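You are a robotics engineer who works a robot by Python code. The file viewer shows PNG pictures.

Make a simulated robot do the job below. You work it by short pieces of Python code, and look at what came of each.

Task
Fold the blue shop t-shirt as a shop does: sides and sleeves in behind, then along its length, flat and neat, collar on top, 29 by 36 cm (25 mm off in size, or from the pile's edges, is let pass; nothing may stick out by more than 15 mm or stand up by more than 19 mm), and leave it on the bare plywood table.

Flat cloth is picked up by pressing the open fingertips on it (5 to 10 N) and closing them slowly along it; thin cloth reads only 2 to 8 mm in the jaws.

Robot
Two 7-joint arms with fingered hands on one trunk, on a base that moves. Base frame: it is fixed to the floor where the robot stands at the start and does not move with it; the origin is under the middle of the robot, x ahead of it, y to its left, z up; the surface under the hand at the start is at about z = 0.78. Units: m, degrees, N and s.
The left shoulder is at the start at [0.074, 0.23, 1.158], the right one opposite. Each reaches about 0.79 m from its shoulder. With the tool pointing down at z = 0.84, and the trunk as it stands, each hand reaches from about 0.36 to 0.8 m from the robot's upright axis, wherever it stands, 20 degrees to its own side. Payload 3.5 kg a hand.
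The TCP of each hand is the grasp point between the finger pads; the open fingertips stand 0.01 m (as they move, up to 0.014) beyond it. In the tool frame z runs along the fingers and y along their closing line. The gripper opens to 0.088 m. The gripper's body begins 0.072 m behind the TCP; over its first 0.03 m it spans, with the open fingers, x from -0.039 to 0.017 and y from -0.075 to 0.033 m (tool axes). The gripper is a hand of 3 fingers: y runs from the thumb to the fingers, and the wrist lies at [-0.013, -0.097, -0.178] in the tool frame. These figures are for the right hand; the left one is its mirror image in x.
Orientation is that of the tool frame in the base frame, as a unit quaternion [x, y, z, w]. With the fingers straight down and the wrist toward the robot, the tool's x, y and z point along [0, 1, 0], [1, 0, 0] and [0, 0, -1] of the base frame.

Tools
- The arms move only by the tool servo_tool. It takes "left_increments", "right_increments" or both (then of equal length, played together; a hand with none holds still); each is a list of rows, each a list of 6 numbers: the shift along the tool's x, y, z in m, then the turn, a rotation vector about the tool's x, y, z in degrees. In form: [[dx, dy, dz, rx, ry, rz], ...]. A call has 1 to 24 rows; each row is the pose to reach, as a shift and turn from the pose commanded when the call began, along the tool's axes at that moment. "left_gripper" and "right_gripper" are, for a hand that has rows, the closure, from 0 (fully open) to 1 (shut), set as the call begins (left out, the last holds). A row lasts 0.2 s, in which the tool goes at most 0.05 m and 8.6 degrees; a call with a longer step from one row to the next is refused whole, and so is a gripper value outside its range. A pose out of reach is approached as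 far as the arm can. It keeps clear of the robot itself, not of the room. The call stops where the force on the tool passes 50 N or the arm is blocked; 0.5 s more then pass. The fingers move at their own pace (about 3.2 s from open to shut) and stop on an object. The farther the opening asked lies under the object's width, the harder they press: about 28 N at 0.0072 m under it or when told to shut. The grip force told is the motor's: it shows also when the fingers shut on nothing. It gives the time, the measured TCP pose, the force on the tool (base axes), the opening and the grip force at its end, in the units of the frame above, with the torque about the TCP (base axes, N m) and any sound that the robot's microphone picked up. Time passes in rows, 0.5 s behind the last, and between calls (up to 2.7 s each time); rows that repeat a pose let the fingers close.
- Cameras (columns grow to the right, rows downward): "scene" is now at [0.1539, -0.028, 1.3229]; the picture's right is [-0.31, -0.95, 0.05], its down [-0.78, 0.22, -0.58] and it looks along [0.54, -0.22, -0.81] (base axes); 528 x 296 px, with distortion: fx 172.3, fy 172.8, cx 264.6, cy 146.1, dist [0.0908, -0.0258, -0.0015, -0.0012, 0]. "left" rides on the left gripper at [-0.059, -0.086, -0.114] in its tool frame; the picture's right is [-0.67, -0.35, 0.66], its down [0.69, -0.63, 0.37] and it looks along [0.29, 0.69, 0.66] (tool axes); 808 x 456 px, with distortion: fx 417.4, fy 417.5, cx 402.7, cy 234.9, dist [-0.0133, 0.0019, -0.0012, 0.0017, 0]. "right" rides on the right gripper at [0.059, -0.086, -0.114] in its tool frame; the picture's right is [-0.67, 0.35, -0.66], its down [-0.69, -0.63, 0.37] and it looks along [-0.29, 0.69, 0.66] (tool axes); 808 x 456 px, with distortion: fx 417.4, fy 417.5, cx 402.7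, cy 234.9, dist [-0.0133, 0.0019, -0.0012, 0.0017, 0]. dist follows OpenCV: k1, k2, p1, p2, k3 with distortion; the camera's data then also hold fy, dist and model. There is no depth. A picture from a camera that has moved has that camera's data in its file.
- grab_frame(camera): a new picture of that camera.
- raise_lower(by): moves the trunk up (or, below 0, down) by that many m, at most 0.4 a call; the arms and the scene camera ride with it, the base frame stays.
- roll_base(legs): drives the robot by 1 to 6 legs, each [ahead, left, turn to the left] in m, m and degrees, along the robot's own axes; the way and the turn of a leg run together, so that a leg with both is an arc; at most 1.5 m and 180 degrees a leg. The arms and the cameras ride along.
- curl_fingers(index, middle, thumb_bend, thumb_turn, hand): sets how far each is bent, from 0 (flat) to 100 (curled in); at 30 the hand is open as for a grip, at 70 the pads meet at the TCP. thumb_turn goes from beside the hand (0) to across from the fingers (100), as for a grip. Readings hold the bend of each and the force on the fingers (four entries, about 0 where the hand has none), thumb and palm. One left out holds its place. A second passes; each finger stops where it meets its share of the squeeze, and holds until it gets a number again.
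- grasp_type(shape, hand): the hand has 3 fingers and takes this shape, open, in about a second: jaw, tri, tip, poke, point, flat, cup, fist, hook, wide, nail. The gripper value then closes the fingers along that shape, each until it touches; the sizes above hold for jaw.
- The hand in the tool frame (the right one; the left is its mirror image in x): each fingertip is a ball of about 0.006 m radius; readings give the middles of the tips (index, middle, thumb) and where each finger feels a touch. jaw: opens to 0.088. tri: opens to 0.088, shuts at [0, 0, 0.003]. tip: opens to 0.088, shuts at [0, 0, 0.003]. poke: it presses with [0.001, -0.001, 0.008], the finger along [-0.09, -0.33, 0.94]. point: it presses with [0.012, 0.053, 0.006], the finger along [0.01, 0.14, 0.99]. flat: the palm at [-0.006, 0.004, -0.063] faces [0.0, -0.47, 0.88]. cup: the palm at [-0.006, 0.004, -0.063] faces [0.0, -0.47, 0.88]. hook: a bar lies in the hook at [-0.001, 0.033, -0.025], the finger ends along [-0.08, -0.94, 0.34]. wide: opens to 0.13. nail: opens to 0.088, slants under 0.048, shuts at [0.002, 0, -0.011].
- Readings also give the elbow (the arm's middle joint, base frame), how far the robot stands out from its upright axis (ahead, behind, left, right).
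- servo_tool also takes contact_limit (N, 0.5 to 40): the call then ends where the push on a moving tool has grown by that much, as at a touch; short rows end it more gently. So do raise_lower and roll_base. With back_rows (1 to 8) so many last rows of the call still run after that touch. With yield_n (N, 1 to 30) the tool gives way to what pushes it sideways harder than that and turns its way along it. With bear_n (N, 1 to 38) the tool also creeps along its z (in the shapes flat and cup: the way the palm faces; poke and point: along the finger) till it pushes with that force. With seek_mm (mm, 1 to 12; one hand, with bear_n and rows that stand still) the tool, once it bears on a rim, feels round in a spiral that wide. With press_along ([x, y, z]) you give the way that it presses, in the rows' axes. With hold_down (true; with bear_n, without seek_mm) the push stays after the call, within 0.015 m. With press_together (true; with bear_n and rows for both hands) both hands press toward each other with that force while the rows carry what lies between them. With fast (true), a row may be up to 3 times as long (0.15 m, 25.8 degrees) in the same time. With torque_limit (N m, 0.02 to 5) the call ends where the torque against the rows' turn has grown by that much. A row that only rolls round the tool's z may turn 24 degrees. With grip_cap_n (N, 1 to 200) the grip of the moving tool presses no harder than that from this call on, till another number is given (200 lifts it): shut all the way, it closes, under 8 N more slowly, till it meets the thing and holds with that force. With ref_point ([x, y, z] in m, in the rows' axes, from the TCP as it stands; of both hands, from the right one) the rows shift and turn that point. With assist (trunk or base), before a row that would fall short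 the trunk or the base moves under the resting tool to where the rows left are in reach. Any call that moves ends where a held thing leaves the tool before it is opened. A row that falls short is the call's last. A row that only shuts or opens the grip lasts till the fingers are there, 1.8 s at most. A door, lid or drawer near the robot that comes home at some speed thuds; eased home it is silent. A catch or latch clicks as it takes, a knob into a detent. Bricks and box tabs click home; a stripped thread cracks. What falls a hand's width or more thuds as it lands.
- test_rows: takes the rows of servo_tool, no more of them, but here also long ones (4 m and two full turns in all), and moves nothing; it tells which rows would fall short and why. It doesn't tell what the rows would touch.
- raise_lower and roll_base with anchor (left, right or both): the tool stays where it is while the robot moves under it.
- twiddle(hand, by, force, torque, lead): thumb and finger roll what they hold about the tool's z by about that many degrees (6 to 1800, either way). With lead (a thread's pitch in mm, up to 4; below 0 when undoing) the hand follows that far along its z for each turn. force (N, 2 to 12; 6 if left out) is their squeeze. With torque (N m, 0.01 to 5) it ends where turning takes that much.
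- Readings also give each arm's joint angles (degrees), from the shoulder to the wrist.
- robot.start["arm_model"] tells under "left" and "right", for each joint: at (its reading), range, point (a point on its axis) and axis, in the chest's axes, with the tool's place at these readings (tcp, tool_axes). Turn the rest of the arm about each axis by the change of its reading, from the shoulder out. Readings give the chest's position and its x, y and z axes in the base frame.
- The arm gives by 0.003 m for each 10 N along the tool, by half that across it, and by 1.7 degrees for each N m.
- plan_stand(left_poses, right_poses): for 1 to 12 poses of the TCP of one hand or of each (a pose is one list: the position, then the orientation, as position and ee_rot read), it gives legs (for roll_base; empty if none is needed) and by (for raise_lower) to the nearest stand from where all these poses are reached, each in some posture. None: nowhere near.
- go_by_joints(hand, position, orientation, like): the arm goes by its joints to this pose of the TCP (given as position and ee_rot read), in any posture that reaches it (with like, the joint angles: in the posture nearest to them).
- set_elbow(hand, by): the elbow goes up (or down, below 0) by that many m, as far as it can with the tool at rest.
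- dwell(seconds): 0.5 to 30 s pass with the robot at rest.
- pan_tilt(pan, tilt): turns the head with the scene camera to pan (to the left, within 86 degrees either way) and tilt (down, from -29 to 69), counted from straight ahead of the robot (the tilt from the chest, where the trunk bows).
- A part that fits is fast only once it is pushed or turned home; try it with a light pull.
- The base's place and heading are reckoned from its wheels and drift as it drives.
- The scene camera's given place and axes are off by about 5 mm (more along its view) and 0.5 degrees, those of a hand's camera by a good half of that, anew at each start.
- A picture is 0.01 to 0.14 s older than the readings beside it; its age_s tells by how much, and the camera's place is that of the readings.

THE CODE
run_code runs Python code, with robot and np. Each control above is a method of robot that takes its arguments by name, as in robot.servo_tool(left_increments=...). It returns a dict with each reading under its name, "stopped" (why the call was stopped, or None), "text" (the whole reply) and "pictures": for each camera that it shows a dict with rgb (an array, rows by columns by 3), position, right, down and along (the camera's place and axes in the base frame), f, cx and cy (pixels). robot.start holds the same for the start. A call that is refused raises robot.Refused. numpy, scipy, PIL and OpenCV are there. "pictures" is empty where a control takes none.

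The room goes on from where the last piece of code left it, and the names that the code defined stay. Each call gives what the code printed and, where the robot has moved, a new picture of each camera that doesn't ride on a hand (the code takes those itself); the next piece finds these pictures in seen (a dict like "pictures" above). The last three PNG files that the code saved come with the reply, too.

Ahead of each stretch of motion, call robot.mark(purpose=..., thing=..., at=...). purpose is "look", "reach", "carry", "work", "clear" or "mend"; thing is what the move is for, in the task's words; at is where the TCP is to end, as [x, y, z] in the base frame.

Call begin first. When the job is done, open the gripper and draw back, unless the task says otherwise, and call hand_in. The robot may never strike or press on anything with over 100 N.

Request:
begin()

```text
The code runs in /workdir/runs/start0.
time_s: 0.0
left_position: [0.5601, 0.025, 1.0754]
left_ee_rot: [0.706, 0.708, -0.001, -0.001]
left_ft_force: [0.0, 0.0, 0.0]
left_wrist_torque: [0.0, 0.0, 0.0]
left_grip_width: 0.0876
left_finger_force: 0.1
left_shape: jaw
left_bend: [30.0, 30.0, 30.0, 97.0]
left_finger forces: [0.0, 0.0, 0.0, 0.0, 0.0, 0.1]
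left_fingertips: [[-0.0045, 0.0488, 0.0027], [0.0098, 0.0502, 0.0035], [0.0006, -0.0497, 0.0011]]
left_joint angles: [148.8, 34.9, -130.6, 94.3, 119.2, -48.7, 90.5]
left_elbow: [0.28, 0.226, 1.38]
right_position: [0.411, -0.3817, 1.036]
right_ee_rot: [0.707, 0.707, 0.0, -0.001]
right_ft_force: [0.0, 0.0, 0.0]
right_wrist_torque: [0.0, 0.0, 0.0]
right_grip_width: 0.0876
right_finger_force: 0.1
right_shape: jaw
right_bend: [30.0, 30.0, 30.0, 97.0]
right_finger forces: [0.1, 0.0, 0.0, 0.0, 0.0, 0.0]
right_fingertips: [[0.0049, 0.049, 0.0026], [-0.009, 0.0496, 0.003], [-0.0002, -0.0501, 0.0005]]
right_joint angles: [-41.4, 100.3, 60.3, 126.0, -116.7, 72.2, -159.5]
right_elbow: [0.061, -0.533, 1.203]
trunk travel left (down, up): [-0.208, 0.246]
robot x, y, heading: [-0.0003, -0.0004, -0.0]
stands out: [0.62, 0.23, 0.3, 0.61]
chest position: [0.0214, -0.0016, 1.1305]
chest axes: [[0.9867, 0.0003, -0.1628], [0.0, 1.0, 0.0015], [0.1628, -0.0015, 0.9867]]
head pan, tilt: [-18.1, 45.3]
at 0 s; pictures: scene
```

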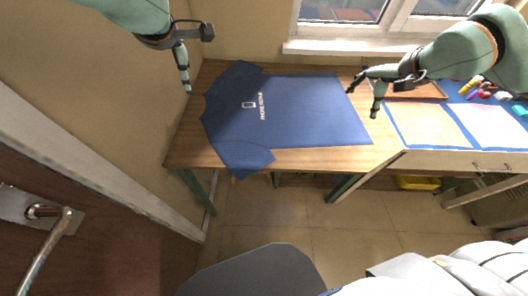

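```python
import numpy as np, cv2
from PIL import Image
print(robot.start.keys())
for k,v in robot.start.items():
    if k not in('pictures','text'): print(k,v)
P={}
for c in ['scene','left','right']:
    r=robot.grab_frame(camera=c)
    p=r['pictures'][c]; P[c]=p
    print(c,{k:v for k,v in p.items() if k!='rgb'})
    im=Image.fromarray(p['rgb'])
    if c=='scene': im=im.resize((im.width*3,im.height*3),Image.LANCZOS)
    im.save(f'{c}.png')
```

```text
dict_keys(['stopped', 'text', 'time_s', 'left_position', 'left_ee_rot', 'left_ft_force', 'left_wrist_torque', 'left_grip_width', 'left_finger_force', 'left_shape', 'left_bend', 'left_finger forces', 'left_fingertips', 'left_joint angles', 'left_elbow', 'right_position', 'right_ee_rot', 'right_ft_force', 'right_wrist_torque', 'right_grip_width', 'right_finger_force', 'right_shape', 'right_bend', 'right_finger forces', 'right_fingertips', 'right_joint angles', 'right_elbow', 'trunk travel left (down, up)', 'robot x, y, heading', 'stands out', 'chest position', 'chest axes', 'head pan, tilt', 'pictures', 'arm_model'])
stopped None
time_s 0.0
left_position [0.5601, 0.025, 1.0754]
left_ee_rot [0.706, 0.708, -0.001, -0.001]
left_ft_force [0.0, 0.0, 0.0]
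left_wrist_torque [0.0, 0.0, 0.0]
left_grip_width 0.0876
left_finger_force 0.1
left_shape jaw
left_bend [30.0, 30.0, 30.0, 97.0]
left_finger forces [0.0, 0.0, 0.0, 0.0, 0.0, 0.1]
left_fingertips [[-0.0045, 0.0488, 0.0027], [0.0098, 0.0502, 0.0035], [0.0006, -0.0497, 0.0011]]
left_joint angles [148.8, 34.9, -130.6, 94.3, 119.2, -48.7, 90.5]
left_elbow [0.28, 0.226, 1.38]
right_position [0.411, -0.3817, 1.036]
right_ee_rot [0.707, 0.707, 0.0, -0.001]
right_ft_force [0.0, 0.0, 0.0]
right_wrist_torque [0.0, 0.0, 0.0]
right_grip_width 0.0876
right_finger_force 0.1
right_shape jaw
right_bend [30.0, 30.0, 30.0, 97.0]
right_finger forces [0.1, 0.0, 0.0, 0.0, 0.0, 0.0]
right_fingertips [[0.0049, 0.049, 0.0026], [-0.009, 0.0496, 0.003], [-0.0002, -0.0501, 0.0005]]
right_joint angles [-41.4, 100.3, 60.3, 126.0, -116.7, 72.2, -159.5]
right_elbow [0.061, -0.533, 1.203]
trunk travel left (down, up) [-0.208, 0.246]
robot x, y, heading [-0.0003, -0.0004, -0.0]
stands out [0.62, 0.23, 0.3, 0.61]
chest position [0.0214, -0.0016, 1.1305]
chest axes [[0.9867, 0.0003, -0.1628], [0.0, 1.0, 0.0015], [0.1628, -0.0015, 0.9867]]
head pan, tilt [-18.1, 45.3]
arm_model {'left': {'at': [148.8, 34.87, -130.62, 94.32, 119.15, -48.73, 90.54], 'range': [[-66.0, 170.0], [-23.0, 147.0], [-147.0, 147.0], [2.0, 144.0], [-164.0, 164.0], [-164.0, 164.0], [-172.0, 172.0]], 'point': [[0.0369, 0.1748, 0.0006], [0.0471, 0.2313, 0.0358], [0.0915, 0.2358, 0.1144], [0.2146, 0.2277, 0.2877], [0.2886, 0.1681, 0.2746], [0.4126, 0.0413, 0.195], [0.4525, 0.0413, 0.1571]], 'axis': [[0.0005, -0.9558, -0.2941], [-0.8567, -0.1521, 0.4928], [-0.4912, -0.0505, -0.8696], [0.548, 0.7581, -0.3536], [-0.6381, 0.6522, 0.4092], [-0.9593, 0.0053, -0.2822], [-0.7242, 0.0006, 0.6895]], 'slides': [False, False, False, False, False, False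, False], 'tcp': [0.5373, 0.0284, 0.0354], 'tool_axes': [[-0.0021, 1.0, -0.0031], [0.9866, 0.0025, 0.1634], [0.1634, -0.0027, -0.9866]]}, 'right': {'at': [-41.36, 100.34, 60.33, 126.0, -116.66, 72.16, -159.48], 'range': [[-66.0, 170.0], [-23.0, 147.0], [-147.0, 147.0], [2.0, 144.0], [-164.0, 164.0], [-164.0, 164.0], [-172.0, 172.0]], 'point': [[0.0368, -0.1713, 0.0011], [0.0236, -0.2372, 0.0059], [0.0164, -0.3252, 0.0248], [0.0268, -0.5308, 0.0787], [0.1148, -0.5015, 0.1032], [0.2718, -0.3908, 0.1327], [0.3117, -0.3909, 0.0948]], 'axis': [[-0.001, -0.9549, 0.297], [-0.7522, 0.1964, 0.629], [-0.0796, -0.9746, 0.2092], [-0.3299, 0.2238, 0.9171], [0.8078, 0.5697, 0.1515], [0.1541, 0.81, -0.5658], [0.7246, -0.0018, -0.6891]], 'slides': [False, False, False, False, False, False, False], 'tcp': [0.3966, -0.3784, -0.0269], 'tool_axes': [[0.0011, 1.0, -0.0014], [0.9865, -0.0008, 0.164], [0.164, -0.0016, -0.9865]]}}
scene {'position': array([ 0.1539, -0.028 ,  1.3229]), 'right': array([-0.3061, -0.9507,  0.049 ]), 'down': array([-0.7811,  0.2214, -0.5839]), 'along': array([ 0.5443, -0.217 , -0.8104]), 'f': 172.3, 'cx': 264.6, 'cy': 146.1, 'fy': 172.8, 'dist': array([ 0.0908, -0.0258, -0.0015, -0.0012,  0.    ]), 'model': 'radial', 'age_s': 0.086}
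left {'position': array([ 0.4755, -0.0329,  1.1904]), 'right': array([-0.3484, -0.6706, -0.6548]), 'down': array([-0.6329,  0.6837, -0.3634]), 'along': array([ 0.6914,  0.2879, -0.6626]), 'f': 417.4, 'cx': 402.7, 'cy': 234.9, 'fy': 417.5, 'dist': array([-0.0133,  0.0019, -0.0012,  0.0017,  0.    ]), 'model': 'radial', 'age_s': 0.098}
right {'position': array([ 0.3266, -0.3224,  1.15  ]), 'right': array([ 0.3502, -0.671 ,  0.6536]), 'down': array([-0.6305, -0.6849, -0.3653]), 'along': array([ 0.6927, -0.2841, -0.6629]), 'f': 417.4, 'cx': 402.7, 'cy': 234.9, 'fy': 417.5, 'dist': array([-0.0133,  0.0019, -0.0012,  0.0017,  0.    ]), 'model': 'radial', 'age_s': 0.076}
at 0 s; pictures: scene.png, left.png, right.png
```

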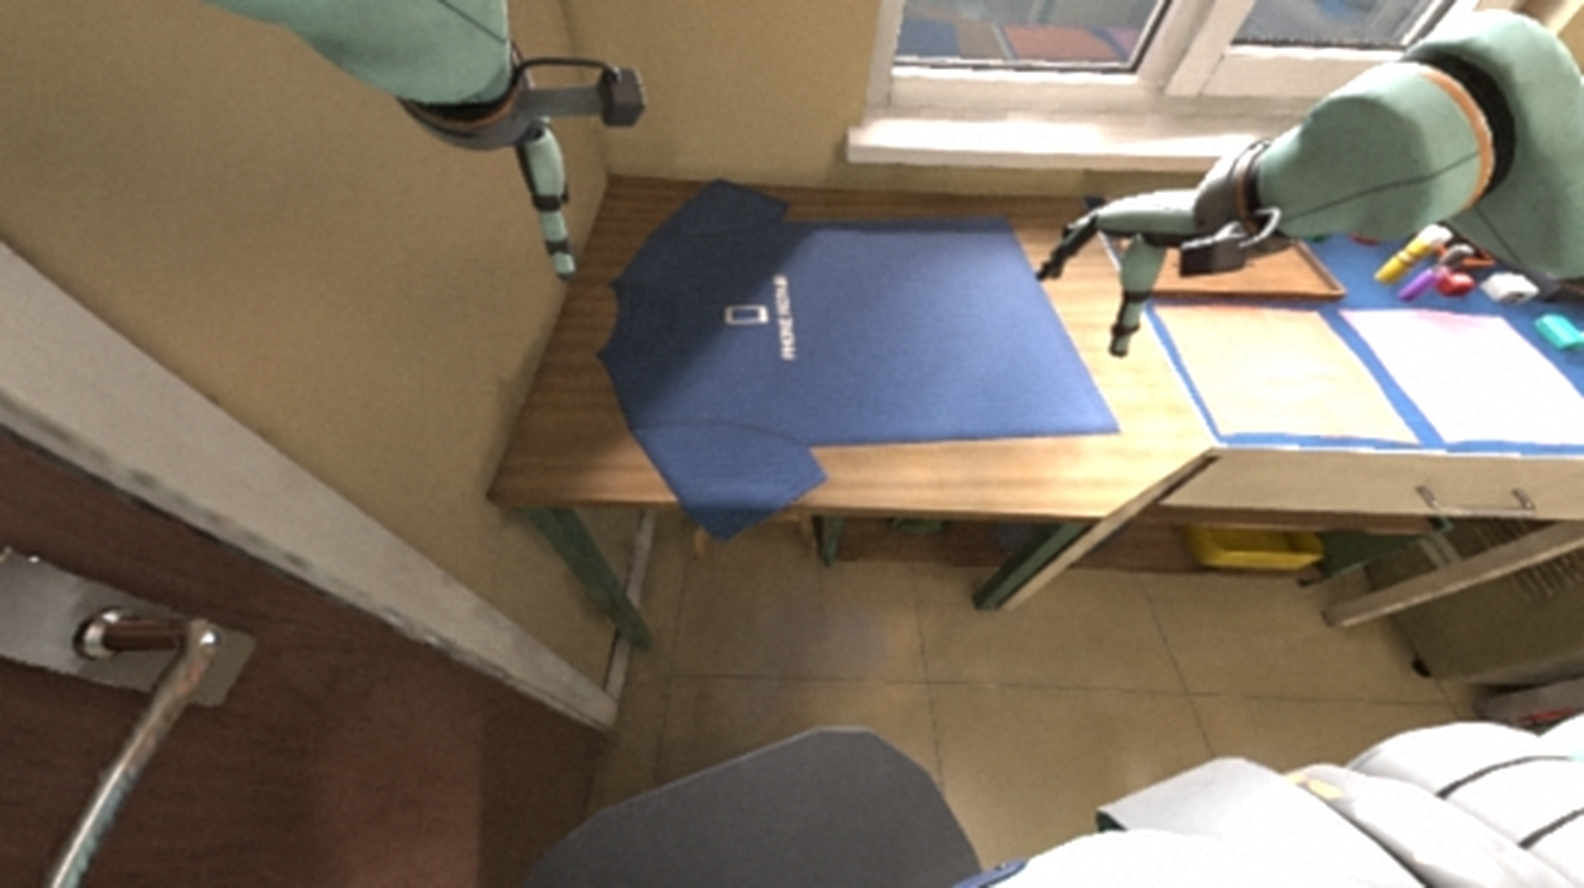

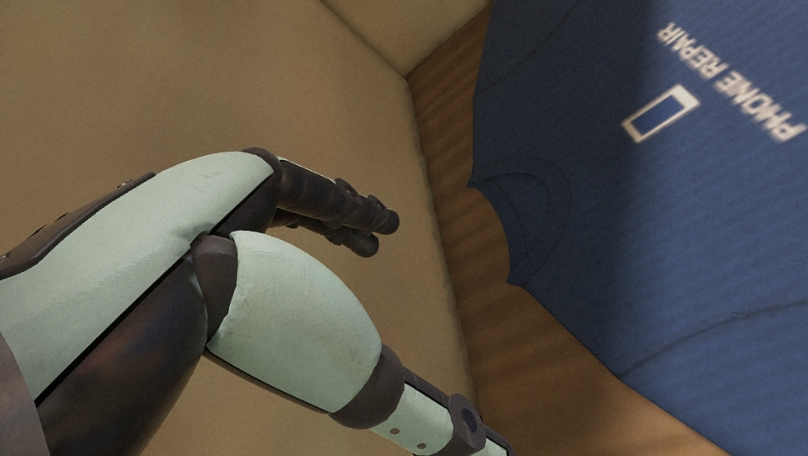

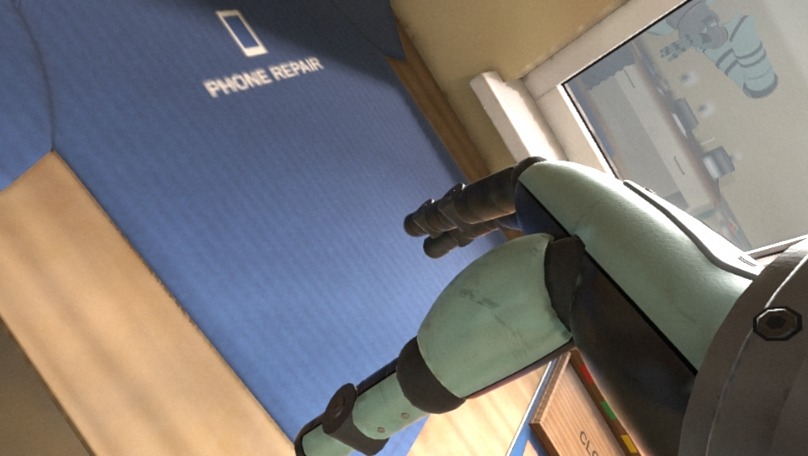

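```python
from PIL import ImageDraw
def KD(p):
    K=np.array([[p['f'],0,p['cx']],[0,p.get('fy',p['f']),p['cy']],[0,0,1.]])
    return K,np.array(p['dist'],float)
def Rm(p): return np.stack([p['right'],p['down'],p['along']])
def proj(p,X):
    X=np.asarray(X,float).reshape(-1,3)
    c=(X-p['position'])@Rm(p).T
    K,d=KD(p)
    z=np.where(c[:,2]>1e-3,c[:,2],np.nan)
    x=c[:,0]/z;y=c[:,1]/z;r2=x*x+y*y
    k=1+d[0]*r2+d[1]*r2*r2+d[4]*r2**3
    xd=x*k+2*d[2]*x*y+d[3]*(r2+2*x*x); yd=y*k+d[2]*(r2+2*y*y)+2*d[3]*x*y
    uv=np.stack([K[0,0]*xd+K[0,2],K[1,1]*yd+K[1,2]],1)
    uv[r2>3.3]=np.nan
    return uv
def ray(p,u,v):
    K,d=KD(p)
    n=cv2.undistortPointsIter(np.array([[[u,v]]],float),K,d,None,None,(3,100,1e-9))[0,0]
    r=Rm(p).T@np.array([n[0],n[1],1]); return r/np.linalg.norm(r)
def hit(p,u,v,z=0.78):
    r=ray(p,u,v); return p['position']+r*(z-p['position'][2])/r[2]
def tri(obs):
    A=np.zeros((3,3));b=np.zeros(3)
    for p,u,v in obs:
        r=ray(p,u,v);M=np.eye(3)-np.outer(r,r);A+=M;b+=M@p['position']
    X=np.linalg.solve(A,b)
    return X,[float(np.linalg.norm(np.cross(X-p['position'],ray(p,u,v)))) for p,u,v in obs]
def ortho(p,name=None,z=0.78,xr=(0.2,1.3),yr=(-0.85,0.45),res=0.001,grid=0.1,gain=1.0,pts=()):
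    xs=np.arange(xr[1],xr[0],-res);ys=np.arange(yr[1],yr[0],-res)
    Y,X=np.meshgrid(ys,xs)
    uv=proj(p,np.stack([X.ravel(),Y.ravel(),np.full(X.size,z)],1))
    uv=np.nan_to_num(uv,nan=-10).astype(np.float32)
    im=cv2.remap(p['rgb'],uv[:,0].reshape(X.shape),uv[:,1].reshape(X.shape),cv2.INTER_CUBIC)
    if gain!=1: im=(255*(im/255.)**(1/gain)).astype(np.uint8)
    if name is None: return im
    I=Image.fromarray(im).convert('RGB');D=ImageDraw.Draw(I,'RGBA')
    for x in np.arange(np.ceil(xr[0]/grid)*grid,xr[1],grid):
        v=(xr[1]-x)/res;D.line([(0,v),(I.width,v)],fill=(255,255,0,70));D.text((2,v),f'x{x:.2f}',fill=(255,255,0,255))
    for y in np.arange(np.ceil(yr[0]/grid)*grid,yr[1],grid):
        u=(yr[1]-y)/res;D.line([(u,0),(u,I.height)],fill=(255,255,0,70));D.text((u+2,2),f'y{y:.2f}',fill=(255,255,0,255))
    for q in pts:
        u=(yr[1]-q[1])/res;v=(xr[1]-q[0])/res;D.ellipse([u-3,v-3,u+3,v+3],outline=(255,0,0,255))
    I.save(name);return im
for c in P: ortho(P[c],f'o_{c}.png',gain=1.4)
```

```text
at 0 s; pictures: o_scene.png, o_left.png, o_right.png
```

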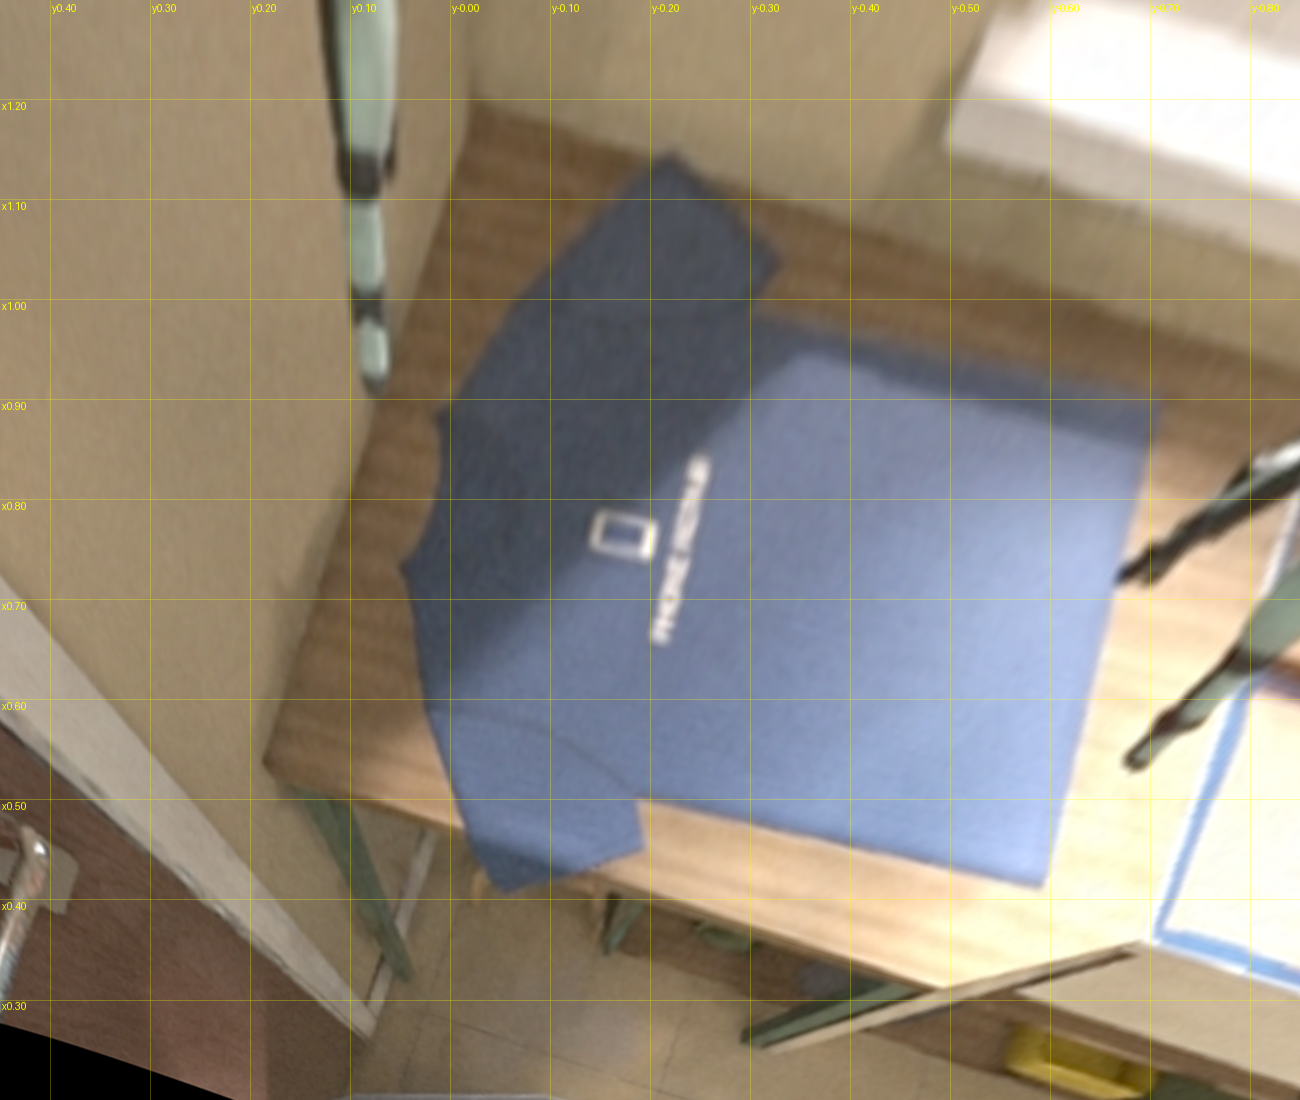

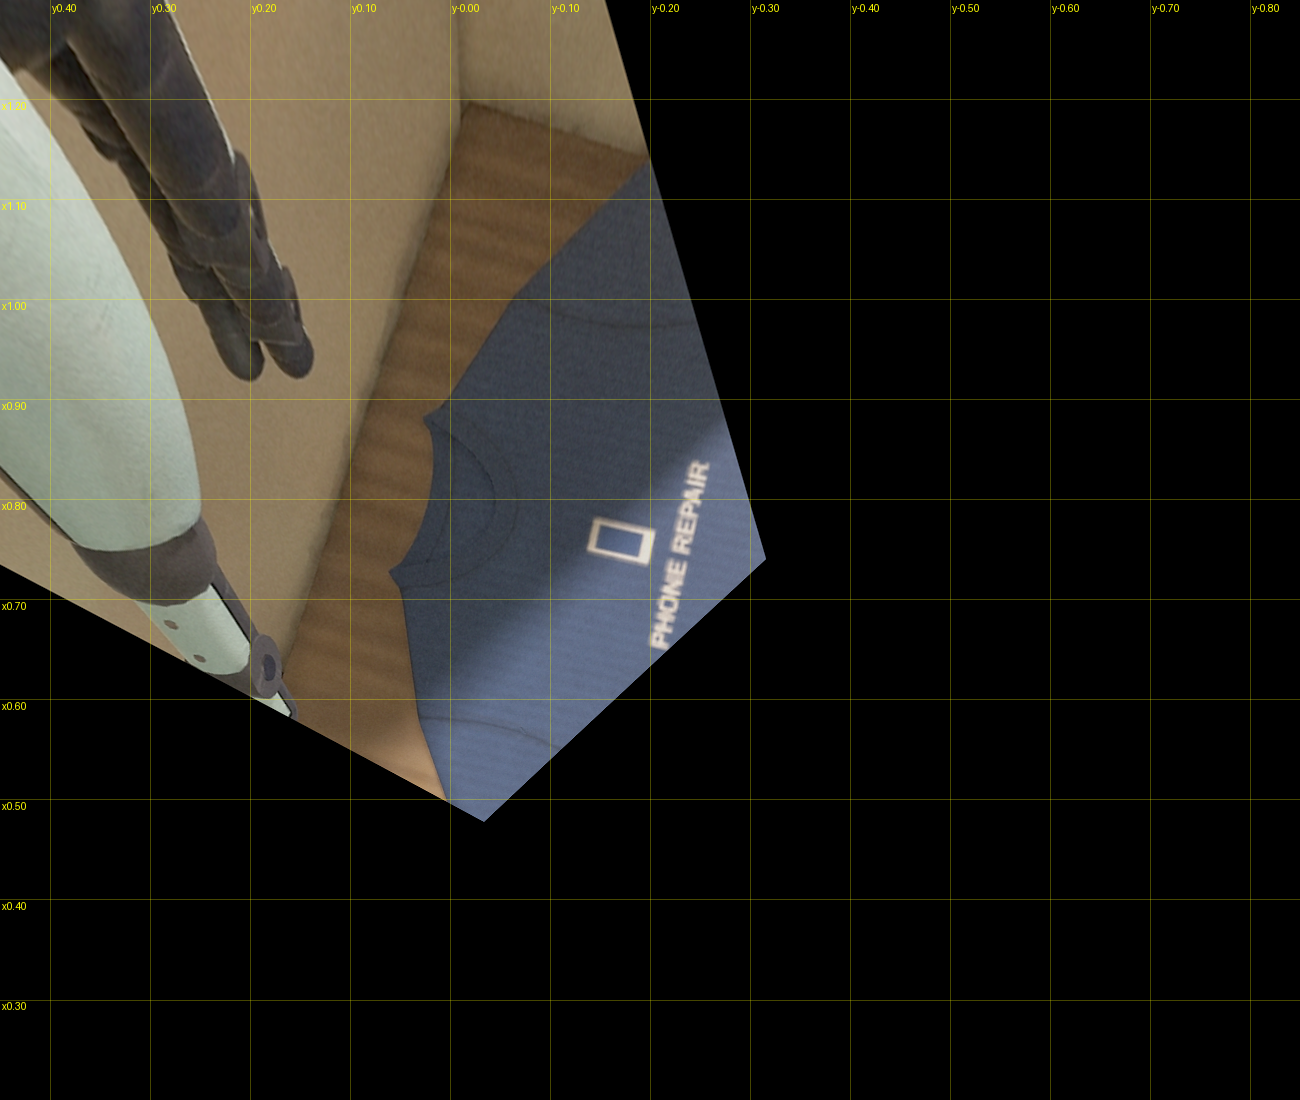

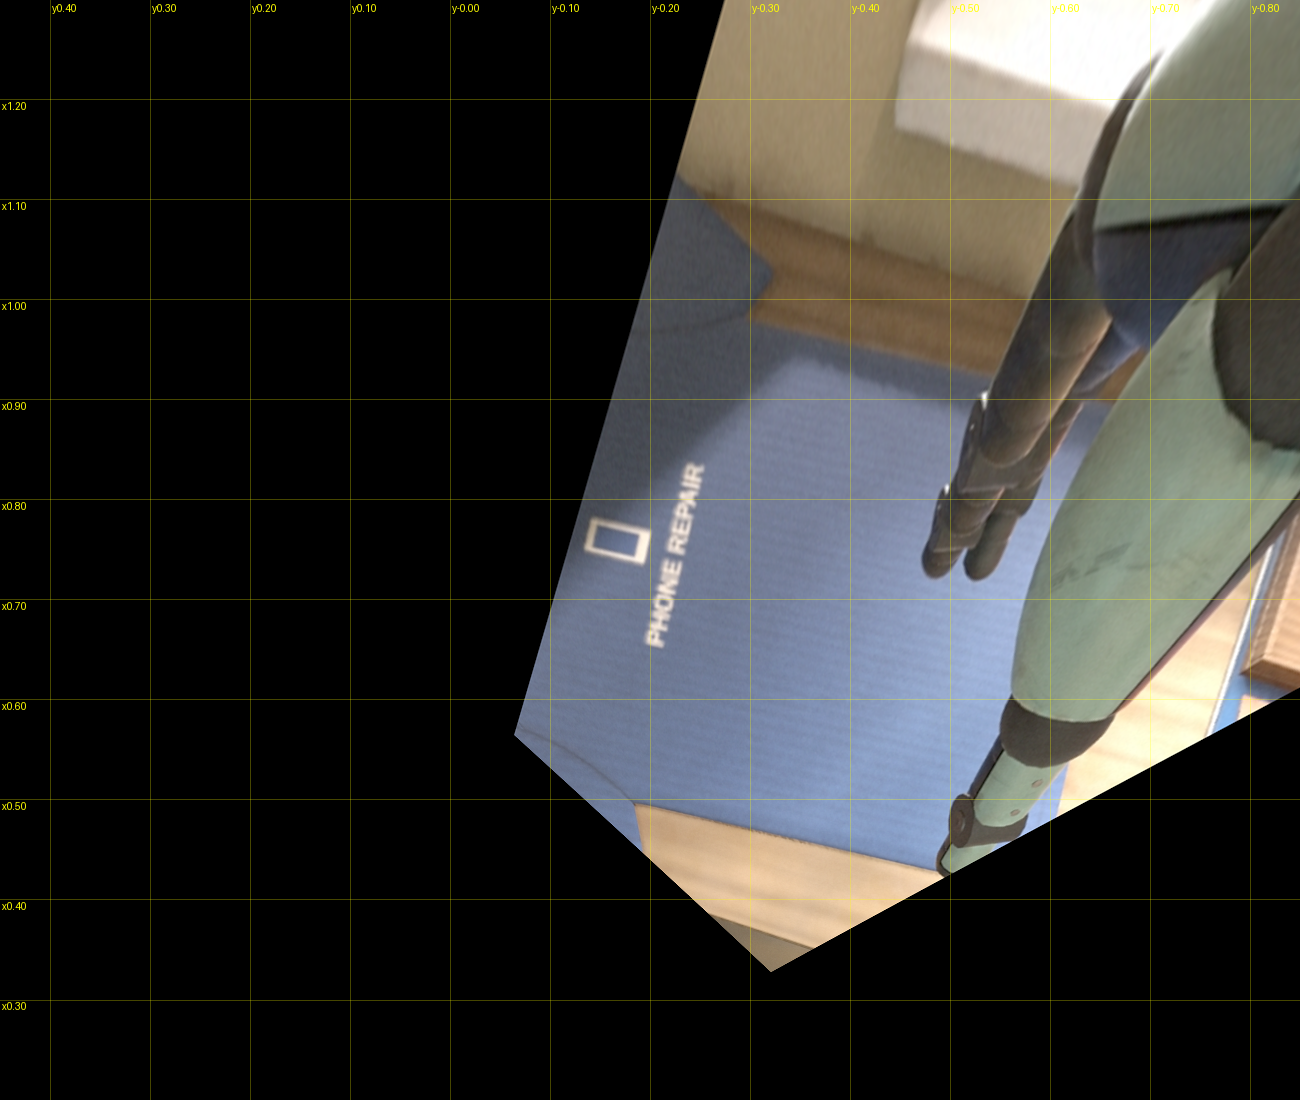

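```python
S,Lc,Rc=P['scene'],P['left'],P['right']
def crop(p,box,k,name,g=1.0):
    im=p['rgb']
    if g!=1: im=(255*(im/255.)**(1/g)).astype(np.uint8)
    I=Image.fromarray(im).crop(box);I=I.resize((I.width*k,I.height*k),Image.BICUBIC)
    D=ImageDraw.Draw(I,'RGBA');st=20 if (box[2]-box[0])<300 else 50
    for u in range((box[0]//st+1)*st,box[2],st):
        D.line([((u-box[0]+.5)*k,0),((u-box[0]+.5)*k,8)],fill=(255,255,0,255));D.text(((u-box[0]+.5)*k+2,8),str(u),fill=(255,255,0,255))
    for v in range((box[1]//st+1)*st,box[3],st):
        D.line([(0,(v-box[1]+.5)*k),(8,(v-box[1]+.5)*k)],fill=(255,255,0,255));D.text((10,(v-box[1]+.5)*k-4),str(v),fill=(255,255,0,255))
    I.save(name)
TH=np.radians(-18.0)
U=np.array([np.cos(TH),np.sin(TH),0]);V=np.array([-np.sin(TH),np.cos(TH),0])
def uvz(X): X=np.asarray(X);return np.round([X@U,X@V,X[2]],3)
def s3(u,v): return (S,(u+.5)/3-.5,(v+.5)/3-.5)
print('logo',tri([(Lc,641,142),(Rc,246,57),]), tri([(Lc,699,104),(Rc,266,51)]), tri([(Lc,622,124),(Rc,217,11)]),tri([(Lc,679,84),(Rc,238,10)]))
for n,o in dict(sill_lowfront=[s3(847,162),(Rc,470,82)],sill_topfront=[s3(848,130),(Rc,487,71)],armpit=[s3(808,447),(Rc,53,151)],corner=[s3(608,175),(Lc,407,78)],tray=[s3(1150,300),(Rc,531,425)]).items():
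    X,e=tri(o);print(n,uvz(X),np.round(e,4))
for n,(u,v) in dict(legFL=(645,645),legFR=(985,607),deskleg=(1008,608),deskleg2=(1330,625),legB=(830,565),stool1=(700,557),stool2=(812,555),doorframe=(612,728),skirt=(650,515),shelf=(840,560),shelf2=(1300,580),wheel=(1420,672)).items():
    print(n,uvz(hit(*s3(u,v),z=0)))
for z in (0.2,0.3,0.4):
    print(z,[hit(*s3(u,v),z=z).round(3) for u,v in [(820,728),(865,730),(930,780),(575,830),(980,870)]])
for n,(u,v) in dict(tFL=(487,497),tFR=(1100,520),tBL=(608,175),tB=(1085,198)).items(): print(n,uvz(hit(*s3(u,v))))
crop(S,(150,140,400,250),6,'a.png',1.6)
crop(Lc,(400,100,700,350),4,'b.png',1.8)
```

```text
logo (array([ 0.80716191, -0.1645347 ,  0.70344493]), [0.008784923039194877, 0.008784923039194856]) (array([ 0.7388661 , -0.19963342,  0.79219926]), [0.011140510085911855, 0.01114051008591202]) (array([ 0.76441688, -0.13688464,  0.78408565]), [0.011232286994242651, 0.011232286994242566]) (array([ 0.71509028, -0.17359641,  0.84360596]), [0.007161230661103232, 0.007161230661103396])
sill_lowfront [ 1.083 -0.09   0.86 ] [0.0018 0.0018]
sill_topfront [ 1.122 -0.088  0.885] [0.0084 0.0084]
armpit [ 0.53  -0.023  0.783] [0.0027 0.0027]
corner [1.021 0.311 0.849] [0.0027 0.0027]
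tray [ 0.722 -0.467  0.88 ] [0.0038 0.0038]
legFL [0.492 0.315 0.   ]
legFR [ 0.598 -0.532  0.   ]
deskleg [ 0.597 -0.591  0.   ]
deskleg2 [ 0.586 -1.387  0.   ]
legB [ 0.698 -0.137  0.   ]
stool1 [0.713 0.211 0.   ]
stool2 [ 0.725 -0.089  0.   ]
doorframe [0.324 0.353 0.   ]
skirt [0.834 0.362 0.   ]
shelf [ 0.713 -0.165  0.   ]
shelf2 [ 0.701 -1.379  0.   ]
wheel [ 0.481 -1.537  0.   ]
0.2 [array([ 0.258, -0.17 ,  0.2  ]), array([ 0.229, -0.25 ,  0.2  ]), array([ 0.125, -0.332,  0.2  ]), array([0.249, 0.266, 0.2  ]), array([-0.006, -0.356,  0.2  ])]
0.3 [array([ 0.248, -0.157,  0.3  ]), array([ 0.223, -0.23 ,  0.3  ]), array([ 0.128, -0.305,  0.3  ]), array([0.241, 0.24 , 0.3  ]), array([ 0.008, -0.327,  0.3  ])]
0.4 [array([ 0.239, -0.144,  0.4  ]), array([ 0.216, -0.21 ,  0.4  ]), array([ 0.13 , -0.278,  0.4  ]), array([0.232, 0.213, 0.4  ]), array([ 0.022, -0.297,  0.4  ])]
tFL [0.453 0.343 0.78 ]
tFR [ 0.444 -0.364  0.78 ]
tBL [1.146 0.349 0.78 ]
tB [ 1.141 -0.566  0.78 ]
at 0 s; pictures: a.png, b.png
```

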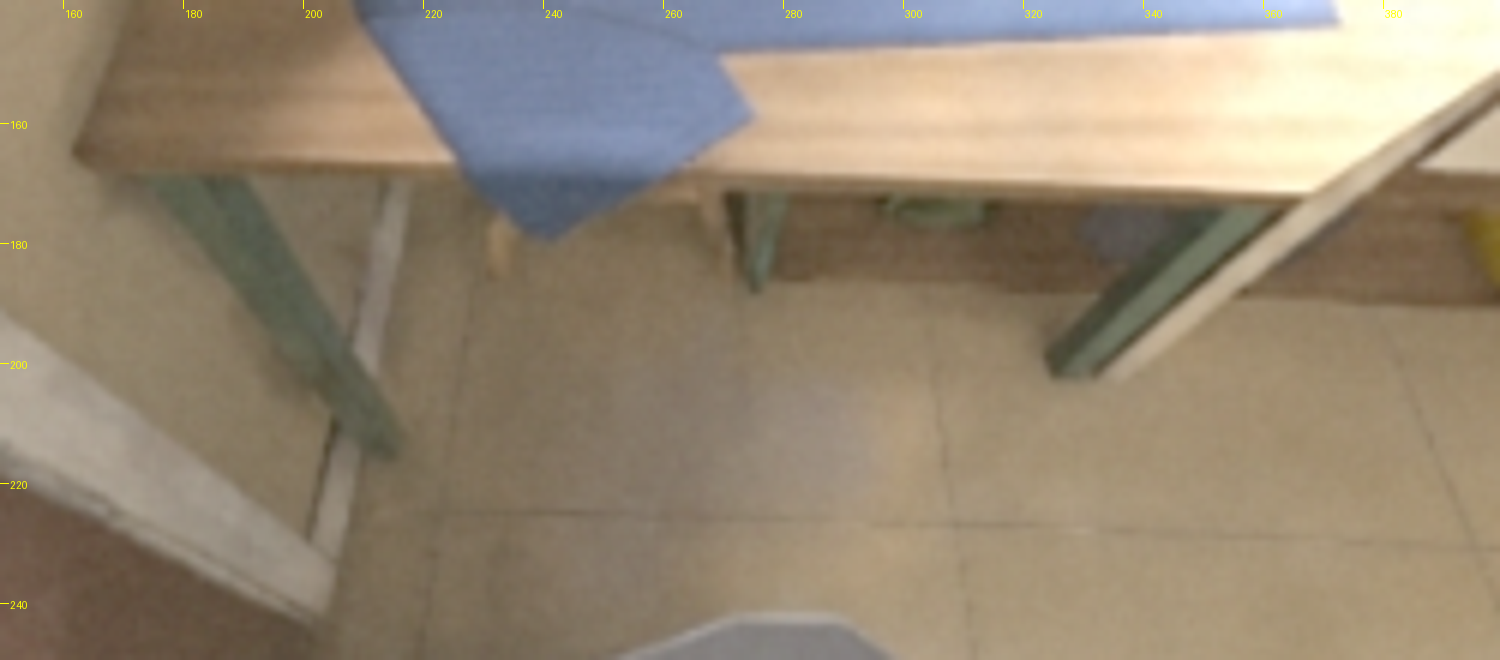

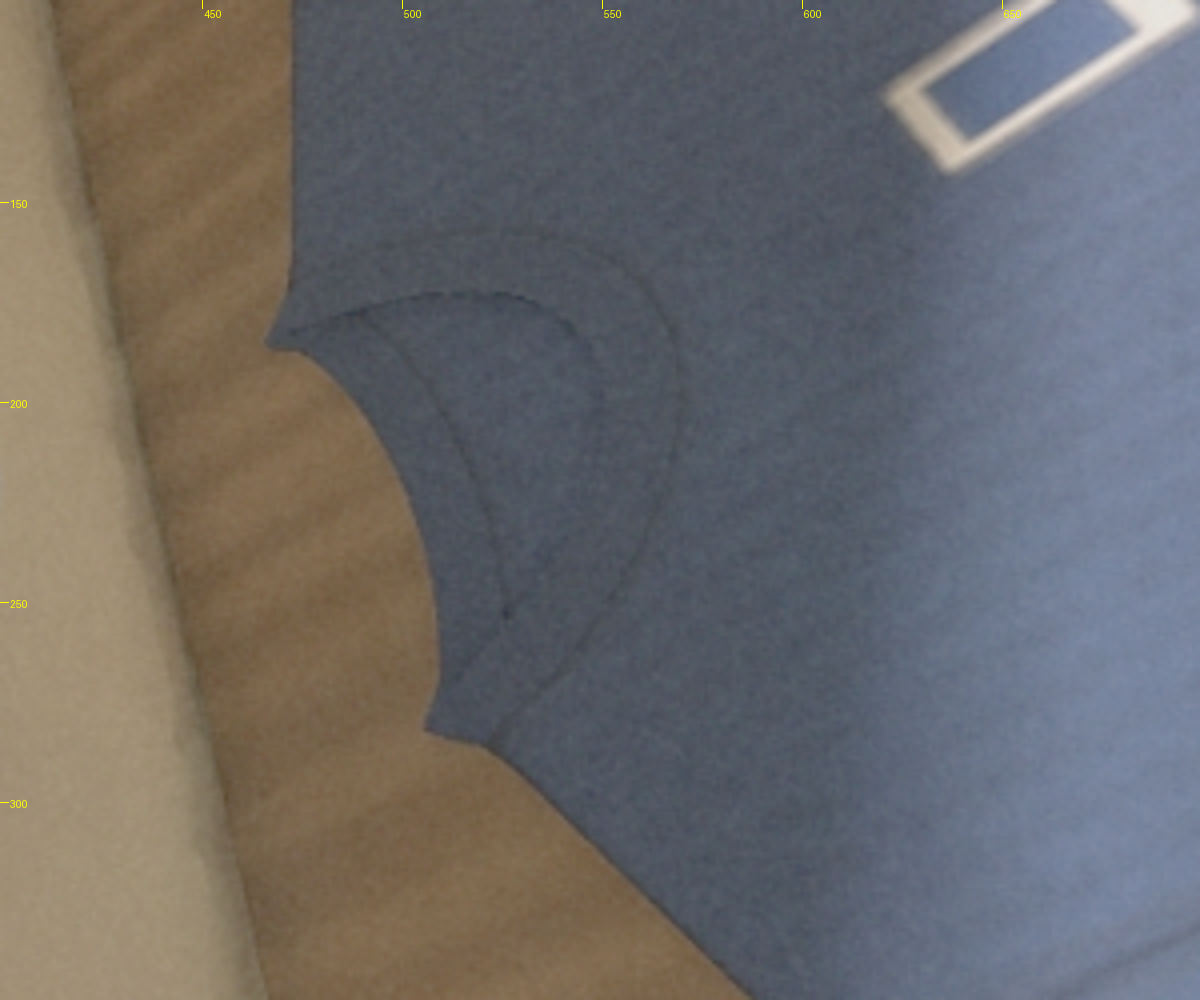

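```python
import shutil, os
print(os.cpu_count(), shutil.which('gcc'), shutil.which('cc'), shutil.which('g++'))
try:
    import numba; print('numba',numba.__version__)
except Exception as e: print(e)
from scipy.spatial.transform import Rotation as Rot
from scipy.optimize import least_squares
AM=robot.start['arm_model']
def fk(h,q,cp,cA):
    m=AM[h];R=np.eye(3);t=np.zeros(3);pts=[]
    for i in range(7):
        p=np.array(m['point'][i]);a=np.array(m['axis'][i]);a=a/np.linalg.norm(a)
        pts.append(R@p+t)
        Ri=Rot.from_rotvec(a*np.radians(q[i]-m['at'][i])).as_matrix()
        t=R@(p-Ri@p)+t;R=R@Ri
    tcp=R@np.array(m['tcp'])+t;T=R@np.array(m['tool_axes']).T
    C=np.array(cA).T
    return C@tcp+cp,C@T,np.array(pts)@C.T+cp
st=robot.start
for h in('left','right'):
    a,b,c=fk(h,st[h+'_joint angles'],np.array(st['chest position']),st['chest axes'])
    print(a.round(3),b.round(2),c.round(3))
```

```text
2 None None None
No module named 'numba'
[0.557 0.027 1.078] [[-0.  1.  0.]
 [ 1.  0. -0.]
 [-0.  0. -1.]] [[0.058 0.173 1.125]
 [0.074 0.23  1.159]
 [0.13  0.234 1.229]
 [0.28  0.226 1.38 ]
 [0.351 0.166 1.355]
 [0.46  0.04  1.256]
 [0.494 0.04  1.212]]
[ 0.408 -0.38   1.038] [[ 0.  1.  0.]
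 [ 1. -0. -0.]
 [-0.  0. -1.]] [[ 0.058 -0.173  1.125]
 [ 0.046 -0.239  1.132]
 [ 0.042 -0.327  1.152]
 [ 0.06  -0.533  1.203]
 [ 0.151 -0.503  1.213]
 [ 0.311 -0.393  1.216]
 [ 0.344 -0.393  1.172]]
at 0 s; pictures: none, as the robot has not moved
```

```python
def axrot(a,th):
    K=np.array([[0,-a[2],a[1]],[a[2],0,-a[0]],[-a[1],a[0],0]]);return np.eye(3)+np.sin(th)*K+(1-np.cos(th))*K@K
_M={h:(np.array(AM[h]['point']),np.array([np.array(a)/np.linalg.norm(a) for a in AM[h]['axis']]),np.array(AM[h]['at']),np.array(AM[h]['tcp']),np.array(AM[h]['tool_axes']).T,np.array(AM[h]['range'])) for h in AM}
def fkc(h,q):
    Pp,A,at,tcp,T,rg=_M[h];R=np.eye(3);t=np.zeros(3);pts=[];ax=[]
    for i in range(7):
        pts.append(R@Pp[i]+t);ax.append(R@A[i])
        Ri=axrot(A[i],np.radians(q[i]-at[i]));t=R@(Pp[i]-Ri@Pp[i])+t;R=R@Ri
    return R@tcp+t,R@T,np.array(pts),np.array(ax)
def ikc(h,p,R,q0,it=60):
    q=np.array(q0,float);rg=_M[h][5]
    for k in range(it):
        x,T,pts,ax=fkc(h,q)
        e=np.r_[p-x,0.3*Rot.from_matrix(R@T.T).as_rotvec()]
        if np.linalg.norm(e)<3e-4: return q,True
        J=np.vstack([np.cross(ax,x-pts).T,0.3*ax.T])
        dq=np.degrees(J.T@np.linalg.solve(J@J.T+1e-4*np.eye(6),e));m=np.abs(dq).max()
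        if m>15:dq*=15/m
        q=np.clip(q+dq,rg[:,0]+2,rg[:,1]-2)
    return q,False
# table frame: (u,v,z). stand=(u0,v0,heading rel. to table, dz)
def chest(stand):
    u0,v0,hd,dz=stand;Rz=Rot.from_euler('z',hd,degrees=True).as_matrix()
    return np.array([u0,v0,0])+Rz@np.array([0.0214,-0.0016,1.1305+dz]),Rz@np.array(st['chest axes']).T
R0=np.array([[0,1,0],[1,0,0],[0,0,-1.]]).T
def tool(yaw=0,pitch=0,roll=0):
    # yaw about z; pitch>0: fingers point forward; roll about closing axis (>0: fingers point to the tool's left)
    return Rot.from_euler('z',yaw,degrees=True).as_matrix()@Rot.from_euler('y',-pitch,degrees=True).as_matrix()@Rot.from_euler('x',roll,degrees=True).as_matrix()@R0
def fam(h,p,R,stand,n=40,seed=0):
    cp,C=chest(stand);rg=_M[h][5];rs=np.random.RandomState(seed);out=[]
    for i in range(n):
        q,ok=ikc(h,C.T@(np.array(p)-cp),C.T@R,rs.uniform(rg[:,0],rg[:,1]))
        if ok:
            pts=fkc(h,q)[2]@C.T+cp;out.append((q,pts[3],pts[5]))
    return sorted(out,key=lambda o:o[1][2])
np.set_printoptions(suppress=True,linewidth=160)
stand=(0.17,-0.15,0,0)
for h,p in(('left',(0.615,0.225,0.79)),('right',(0.68,-0.41,0.79)),('left',(0.90,0.18,0.80)),('left',(0.43,0.18,1.28))):
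    print(h,p)
    for q,e,w in fam(h,p,tool(),stand)[::2]: print('  ',q.round(0),e.round(2),w.round(2))
```

```text
left (0.615, 0.225, 0.79)
   [ 15.   6.  30. 117. 162. 109. 125.] [0.29 0.13 0.83] [0.52 0.24 0.97]
   [  20.   -2.   38.  117.   49. -113.    8.] [0.31 0.09 0.83] [0.52 0.24 0.97]
   [  27.   -9.   47.  117.   44. -115.   -2.] [0.34 0.05 0.84] [0.52 0.24 0.97]
   [  32.  -13.   53.  118.   41. -116.   -7.] [0.35 0.03 0.85] [0.52 0.24 0.97]
   [  7.  29.  13. 116.  59. -95.  32.] [0.25 0.24 0.86] [0.52 0.24 0.97]
   [   5.   58.   -6.  116. -161.   73. -170.] [0.25 0.34 0.96] [0.52 0.24 0.97]
   [   5.   58.   -6.  116. -161.   73. -170.] [0.25 0.34 0.96] [0.52 0.24 0.97]
   [   5.   58.   -6.  116. -161.   73. -170.] [0.25 0.34 0.96] [0.52 0.24 0.97]
   [  9.  72. -19. 116.  56. -61.  61.] [0.27 0.37 1.02] [0.52 0.24 0.97]
   [ 52.  92. -78. 118.  39. -41.  89.] [0.34 0.38 1.14] [0.52 0.24 0.97]
   [ 64.  92. -92. 118.  35. -39.  95.] [0.35 0.37 1.16] [0.52 0.24 0.97]
right (0.68, -0.41, 0.79)
   [ 22.   4.  10. 110. 152. 104. 145.] [ 0.33 -0.41  0.84] [ 0.58 -0.42  0.97]
   [  28.  -13.   26.  111.   26. -103.   11.] [ 0.34 -0.32  0.85] [ 0.58 -0.42  0.97]
   [  21.   21.   -3.  110.   45. -100.   46.] [ 0.33 -0.49  0.85] [ 0.58 -0.42  0.97]
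   [  31.  -18.   32.  111.   22. -102.    4.] [ 0.35 -0.3   0.86] [ 0.58 -0.42  0.97]
   [  32.  -20.   35.  111.   20. -101.    1.] [ 0.35 -0.29  0.87] [ 0.58 -0.42  0.97]
   [ 49.  67. -59. 112.  52. -69.  87.] [ 0.4  -0.63  1.04] [ 0.58 -0.42  0.97]
   [ 63.  71. -79. 112.  49. -61.  96.] [ 0.42 -0.63  1.09] [ 0.58 -0.42  0.97]
   [111. -21. 144. 111. 132.  66.  64.] [ 0.49 -0.2   1.12] [ 0.58 -0.42  0.97]
   [111. -20. 145. 111. 132.  66.  63.] [ 0.49 -0.2   1.12] [ 0.58 -0.42  0.97]
left (0.9, 0.18, 0.8)
   [ 70.  22.  19.  24.  26. -59.   2.] [0.52 0.14 1.02] [0.8  0.19 0.98]
   [ 69.  23.  12.  24.  32. -59.   4.] [0.52 0.14 1.02] [0.8  0.19 0.98]
   [ 71.  18.  37.  24.  11. -59.  -3.] [0.53 0.13 1.02] [0.8  0.19 0.98]
   [ 71.  18.  40.  24.   9. -59.  -3.] [0.53 0.13 1.02] [0.8  0.19 0.98]
   [ 69.  27. -10.  24.  49. -56.   9.] [0.52 0.16 1.03] [0.8  0.19 0.98]
   [ 70.  30. -21.  24.  58. -54.  11.] [0.52 0.16 1.03] [0.8  0.19 0.98]
   [ 79.  13.  85.  25. -29. -54. -17.] [0.54 0.11 1.04] [0.8  0.19 0.98]
   [ 76.  37. -71.  25.  97. -43.  15.] [0.53 0.17 1.06] [0.8  0.19 0.98]
   [ 78.  37. -78.  25. 104. -41.  14.] [0.53 0.17 1.06] [0.8  0.19 0.98]
   [ 89.  17. 136.  25.  80.  42. 131.] [0.54 0.11 1.07] [0.8  0.19 0.98]
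   [ 90.  18. 143.  24.  73.  40. 132.] [0.54 0.11 1.08] [0.8  0.19 0.98]
   [  88.   34. -132.   24.  162.  -31.   -1.] [0.54 0.16 1.08] [0.8  0.19 0.98]
   [  88.   34. -134.   25.  -31.   30.  163.] [0.54 0.16 1.09] [0.8  0.19 0.98]
left (0.43, 0.18, 1.28)
   [ 146.    0.   67.  123.  -44. -162.  -27.] [ 0.43 -0.06  1.35] [0.33 0.19 1.46]
   [ 151.   -2.   71.  123.  -57. -149.  -36.] [ 0.41 -0.07  1.36] [0.33 0.19 1.46]
   [165.  -5.  86. 123.  15. 124.  48.] [ 0.35 -0.09  1.39] [0.33 0.19 1.46]
   [168.  -5.  88. 123.  16. 120.  51.] [ 0.34 -0.09  1.39] [0.33 0.19 1.46]
at 0 s; pictures: none, as the robot has not moved
```

```python
robot.mark(purpose='look',thing='floor beside the plywood table',at=[0.411,-0.382,1.036])
r=robot.pan_tilt(pan=-70,tilt=42)
print(r['text'])
p=r['pictures']['scene'];P['scene_r']=p
Image.fromarray(p['rgb']).resize((1584,888),Image.LANCZOS).save('a.png')
```

```text
time_s: 1.6
left_position: [0.5602, 0.0248, 1.0753]
left_ee_rot: [0.706, 0.708, -0.001, -0.002]
left_ft_force: [0.1, -1.0, 0.6]
left_wrist_torque: [0.12, 0.08, -0.01]
left_grip_width: 0.0876
left_finger_force: 0.0
left_shape: jaw
left_bend: [30.0, 30.0, 30.0, 97.0]
left_finger forces: [0.0, 0.0, 0.1, 0.1, 0.0, 0.0]
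left_fingertips: [[-0.0045, 0.0488, 0.0027], [0.0098, 0.0502, 0.0035], [0.0006, -0.0497, 0.0011]]
left_joint angles: [148.7, 34.8, -130.6, 94.2, 119.3, -48.9, 90.5]
left_elbow: [0.28, 0.225, 1.38]
right_position: [0.411, -0.3818, 1.0363]
right_ee_rot: [0.707, 0.707, 0.0, -0.001]
right_ft_force: [-0.3, 0.4, -0.2]
right_wrist_torque: [0.02, -0.04, -0.1]
right_grip_width: 0.0876
right_finger_force: 0.1
right_shape: jaw
right_bend: [30.0, 30.0, 30.0, 97.0]
right_finger forces: [0.0, 0.0, 0.0, 0.1, 0.0, 0.0]
right_fingertips: [[0.0049, 0.049, 0.0026], [-0.009, 0.0496, 0.003], [-0.0002, -0.0501, 0.0005]]
right_joint angles: [-41.3, 100.3, 60.4, 125.9, -116.5, 72.2, -159.6]
right_elbow: [0.061, -0.533, 1.203]
trunk travel left (down, up): [-0.208, 0.246]
robot x, y, heading: [-0.0003, -0.0004, -0.0]
stands out: [0.62, 0.23, 0.3, 0.61]
chest position: [0.0214, -0.0017, 1.1305]
chest axes: [[0.9867, 0.0003, -0.1628], [0.0, 1.0, 0.0016], [0.1628, -0.0016, 0.9867]]
head pan, tilt: [-70.1, 42.1]
Traceback (most recent call last):
  File "code6", line 5, in <module>
    p=r['pictures']['scene'];P['scene_r']=p
      ~~~~~~~~~~~~~^^^^^^^^^
KeyError: 'scene'
at 2 s; pictures: scene
```

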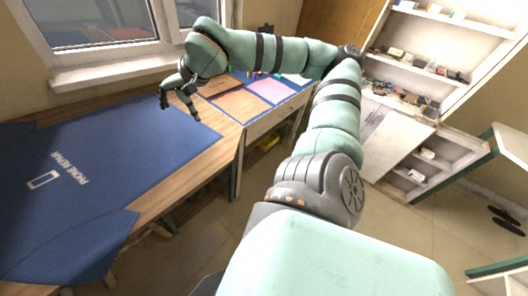

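```python
p=seen['scene'];P['scene_r']=p
Image.fromarray(p['rgb']).resize((1584,888),Image.LANCZOS).save('a.png')
for n,(u,v) in dict(leg=(234,203),cab=(408,205),cab2=(362,170),tab=(466,274),shoe=(495,220)).items(): print(n,uvz(hit(p,u,v,0)))
ortho(p,'b.png',xr=(0.0,1.3),yr=(-1.1,0.2))
```

```text
leg [ 0.565 -0.537  0.   ]
cab [-0.597 -1.605  0.   ]
cab2 [-0.156 -1.712  0.   ]
tab [-1.002 -1.286  0.   ]
shoe [-1.271 -2.043  0.   ]
at 2 s; pictures: a.png, b.png
```

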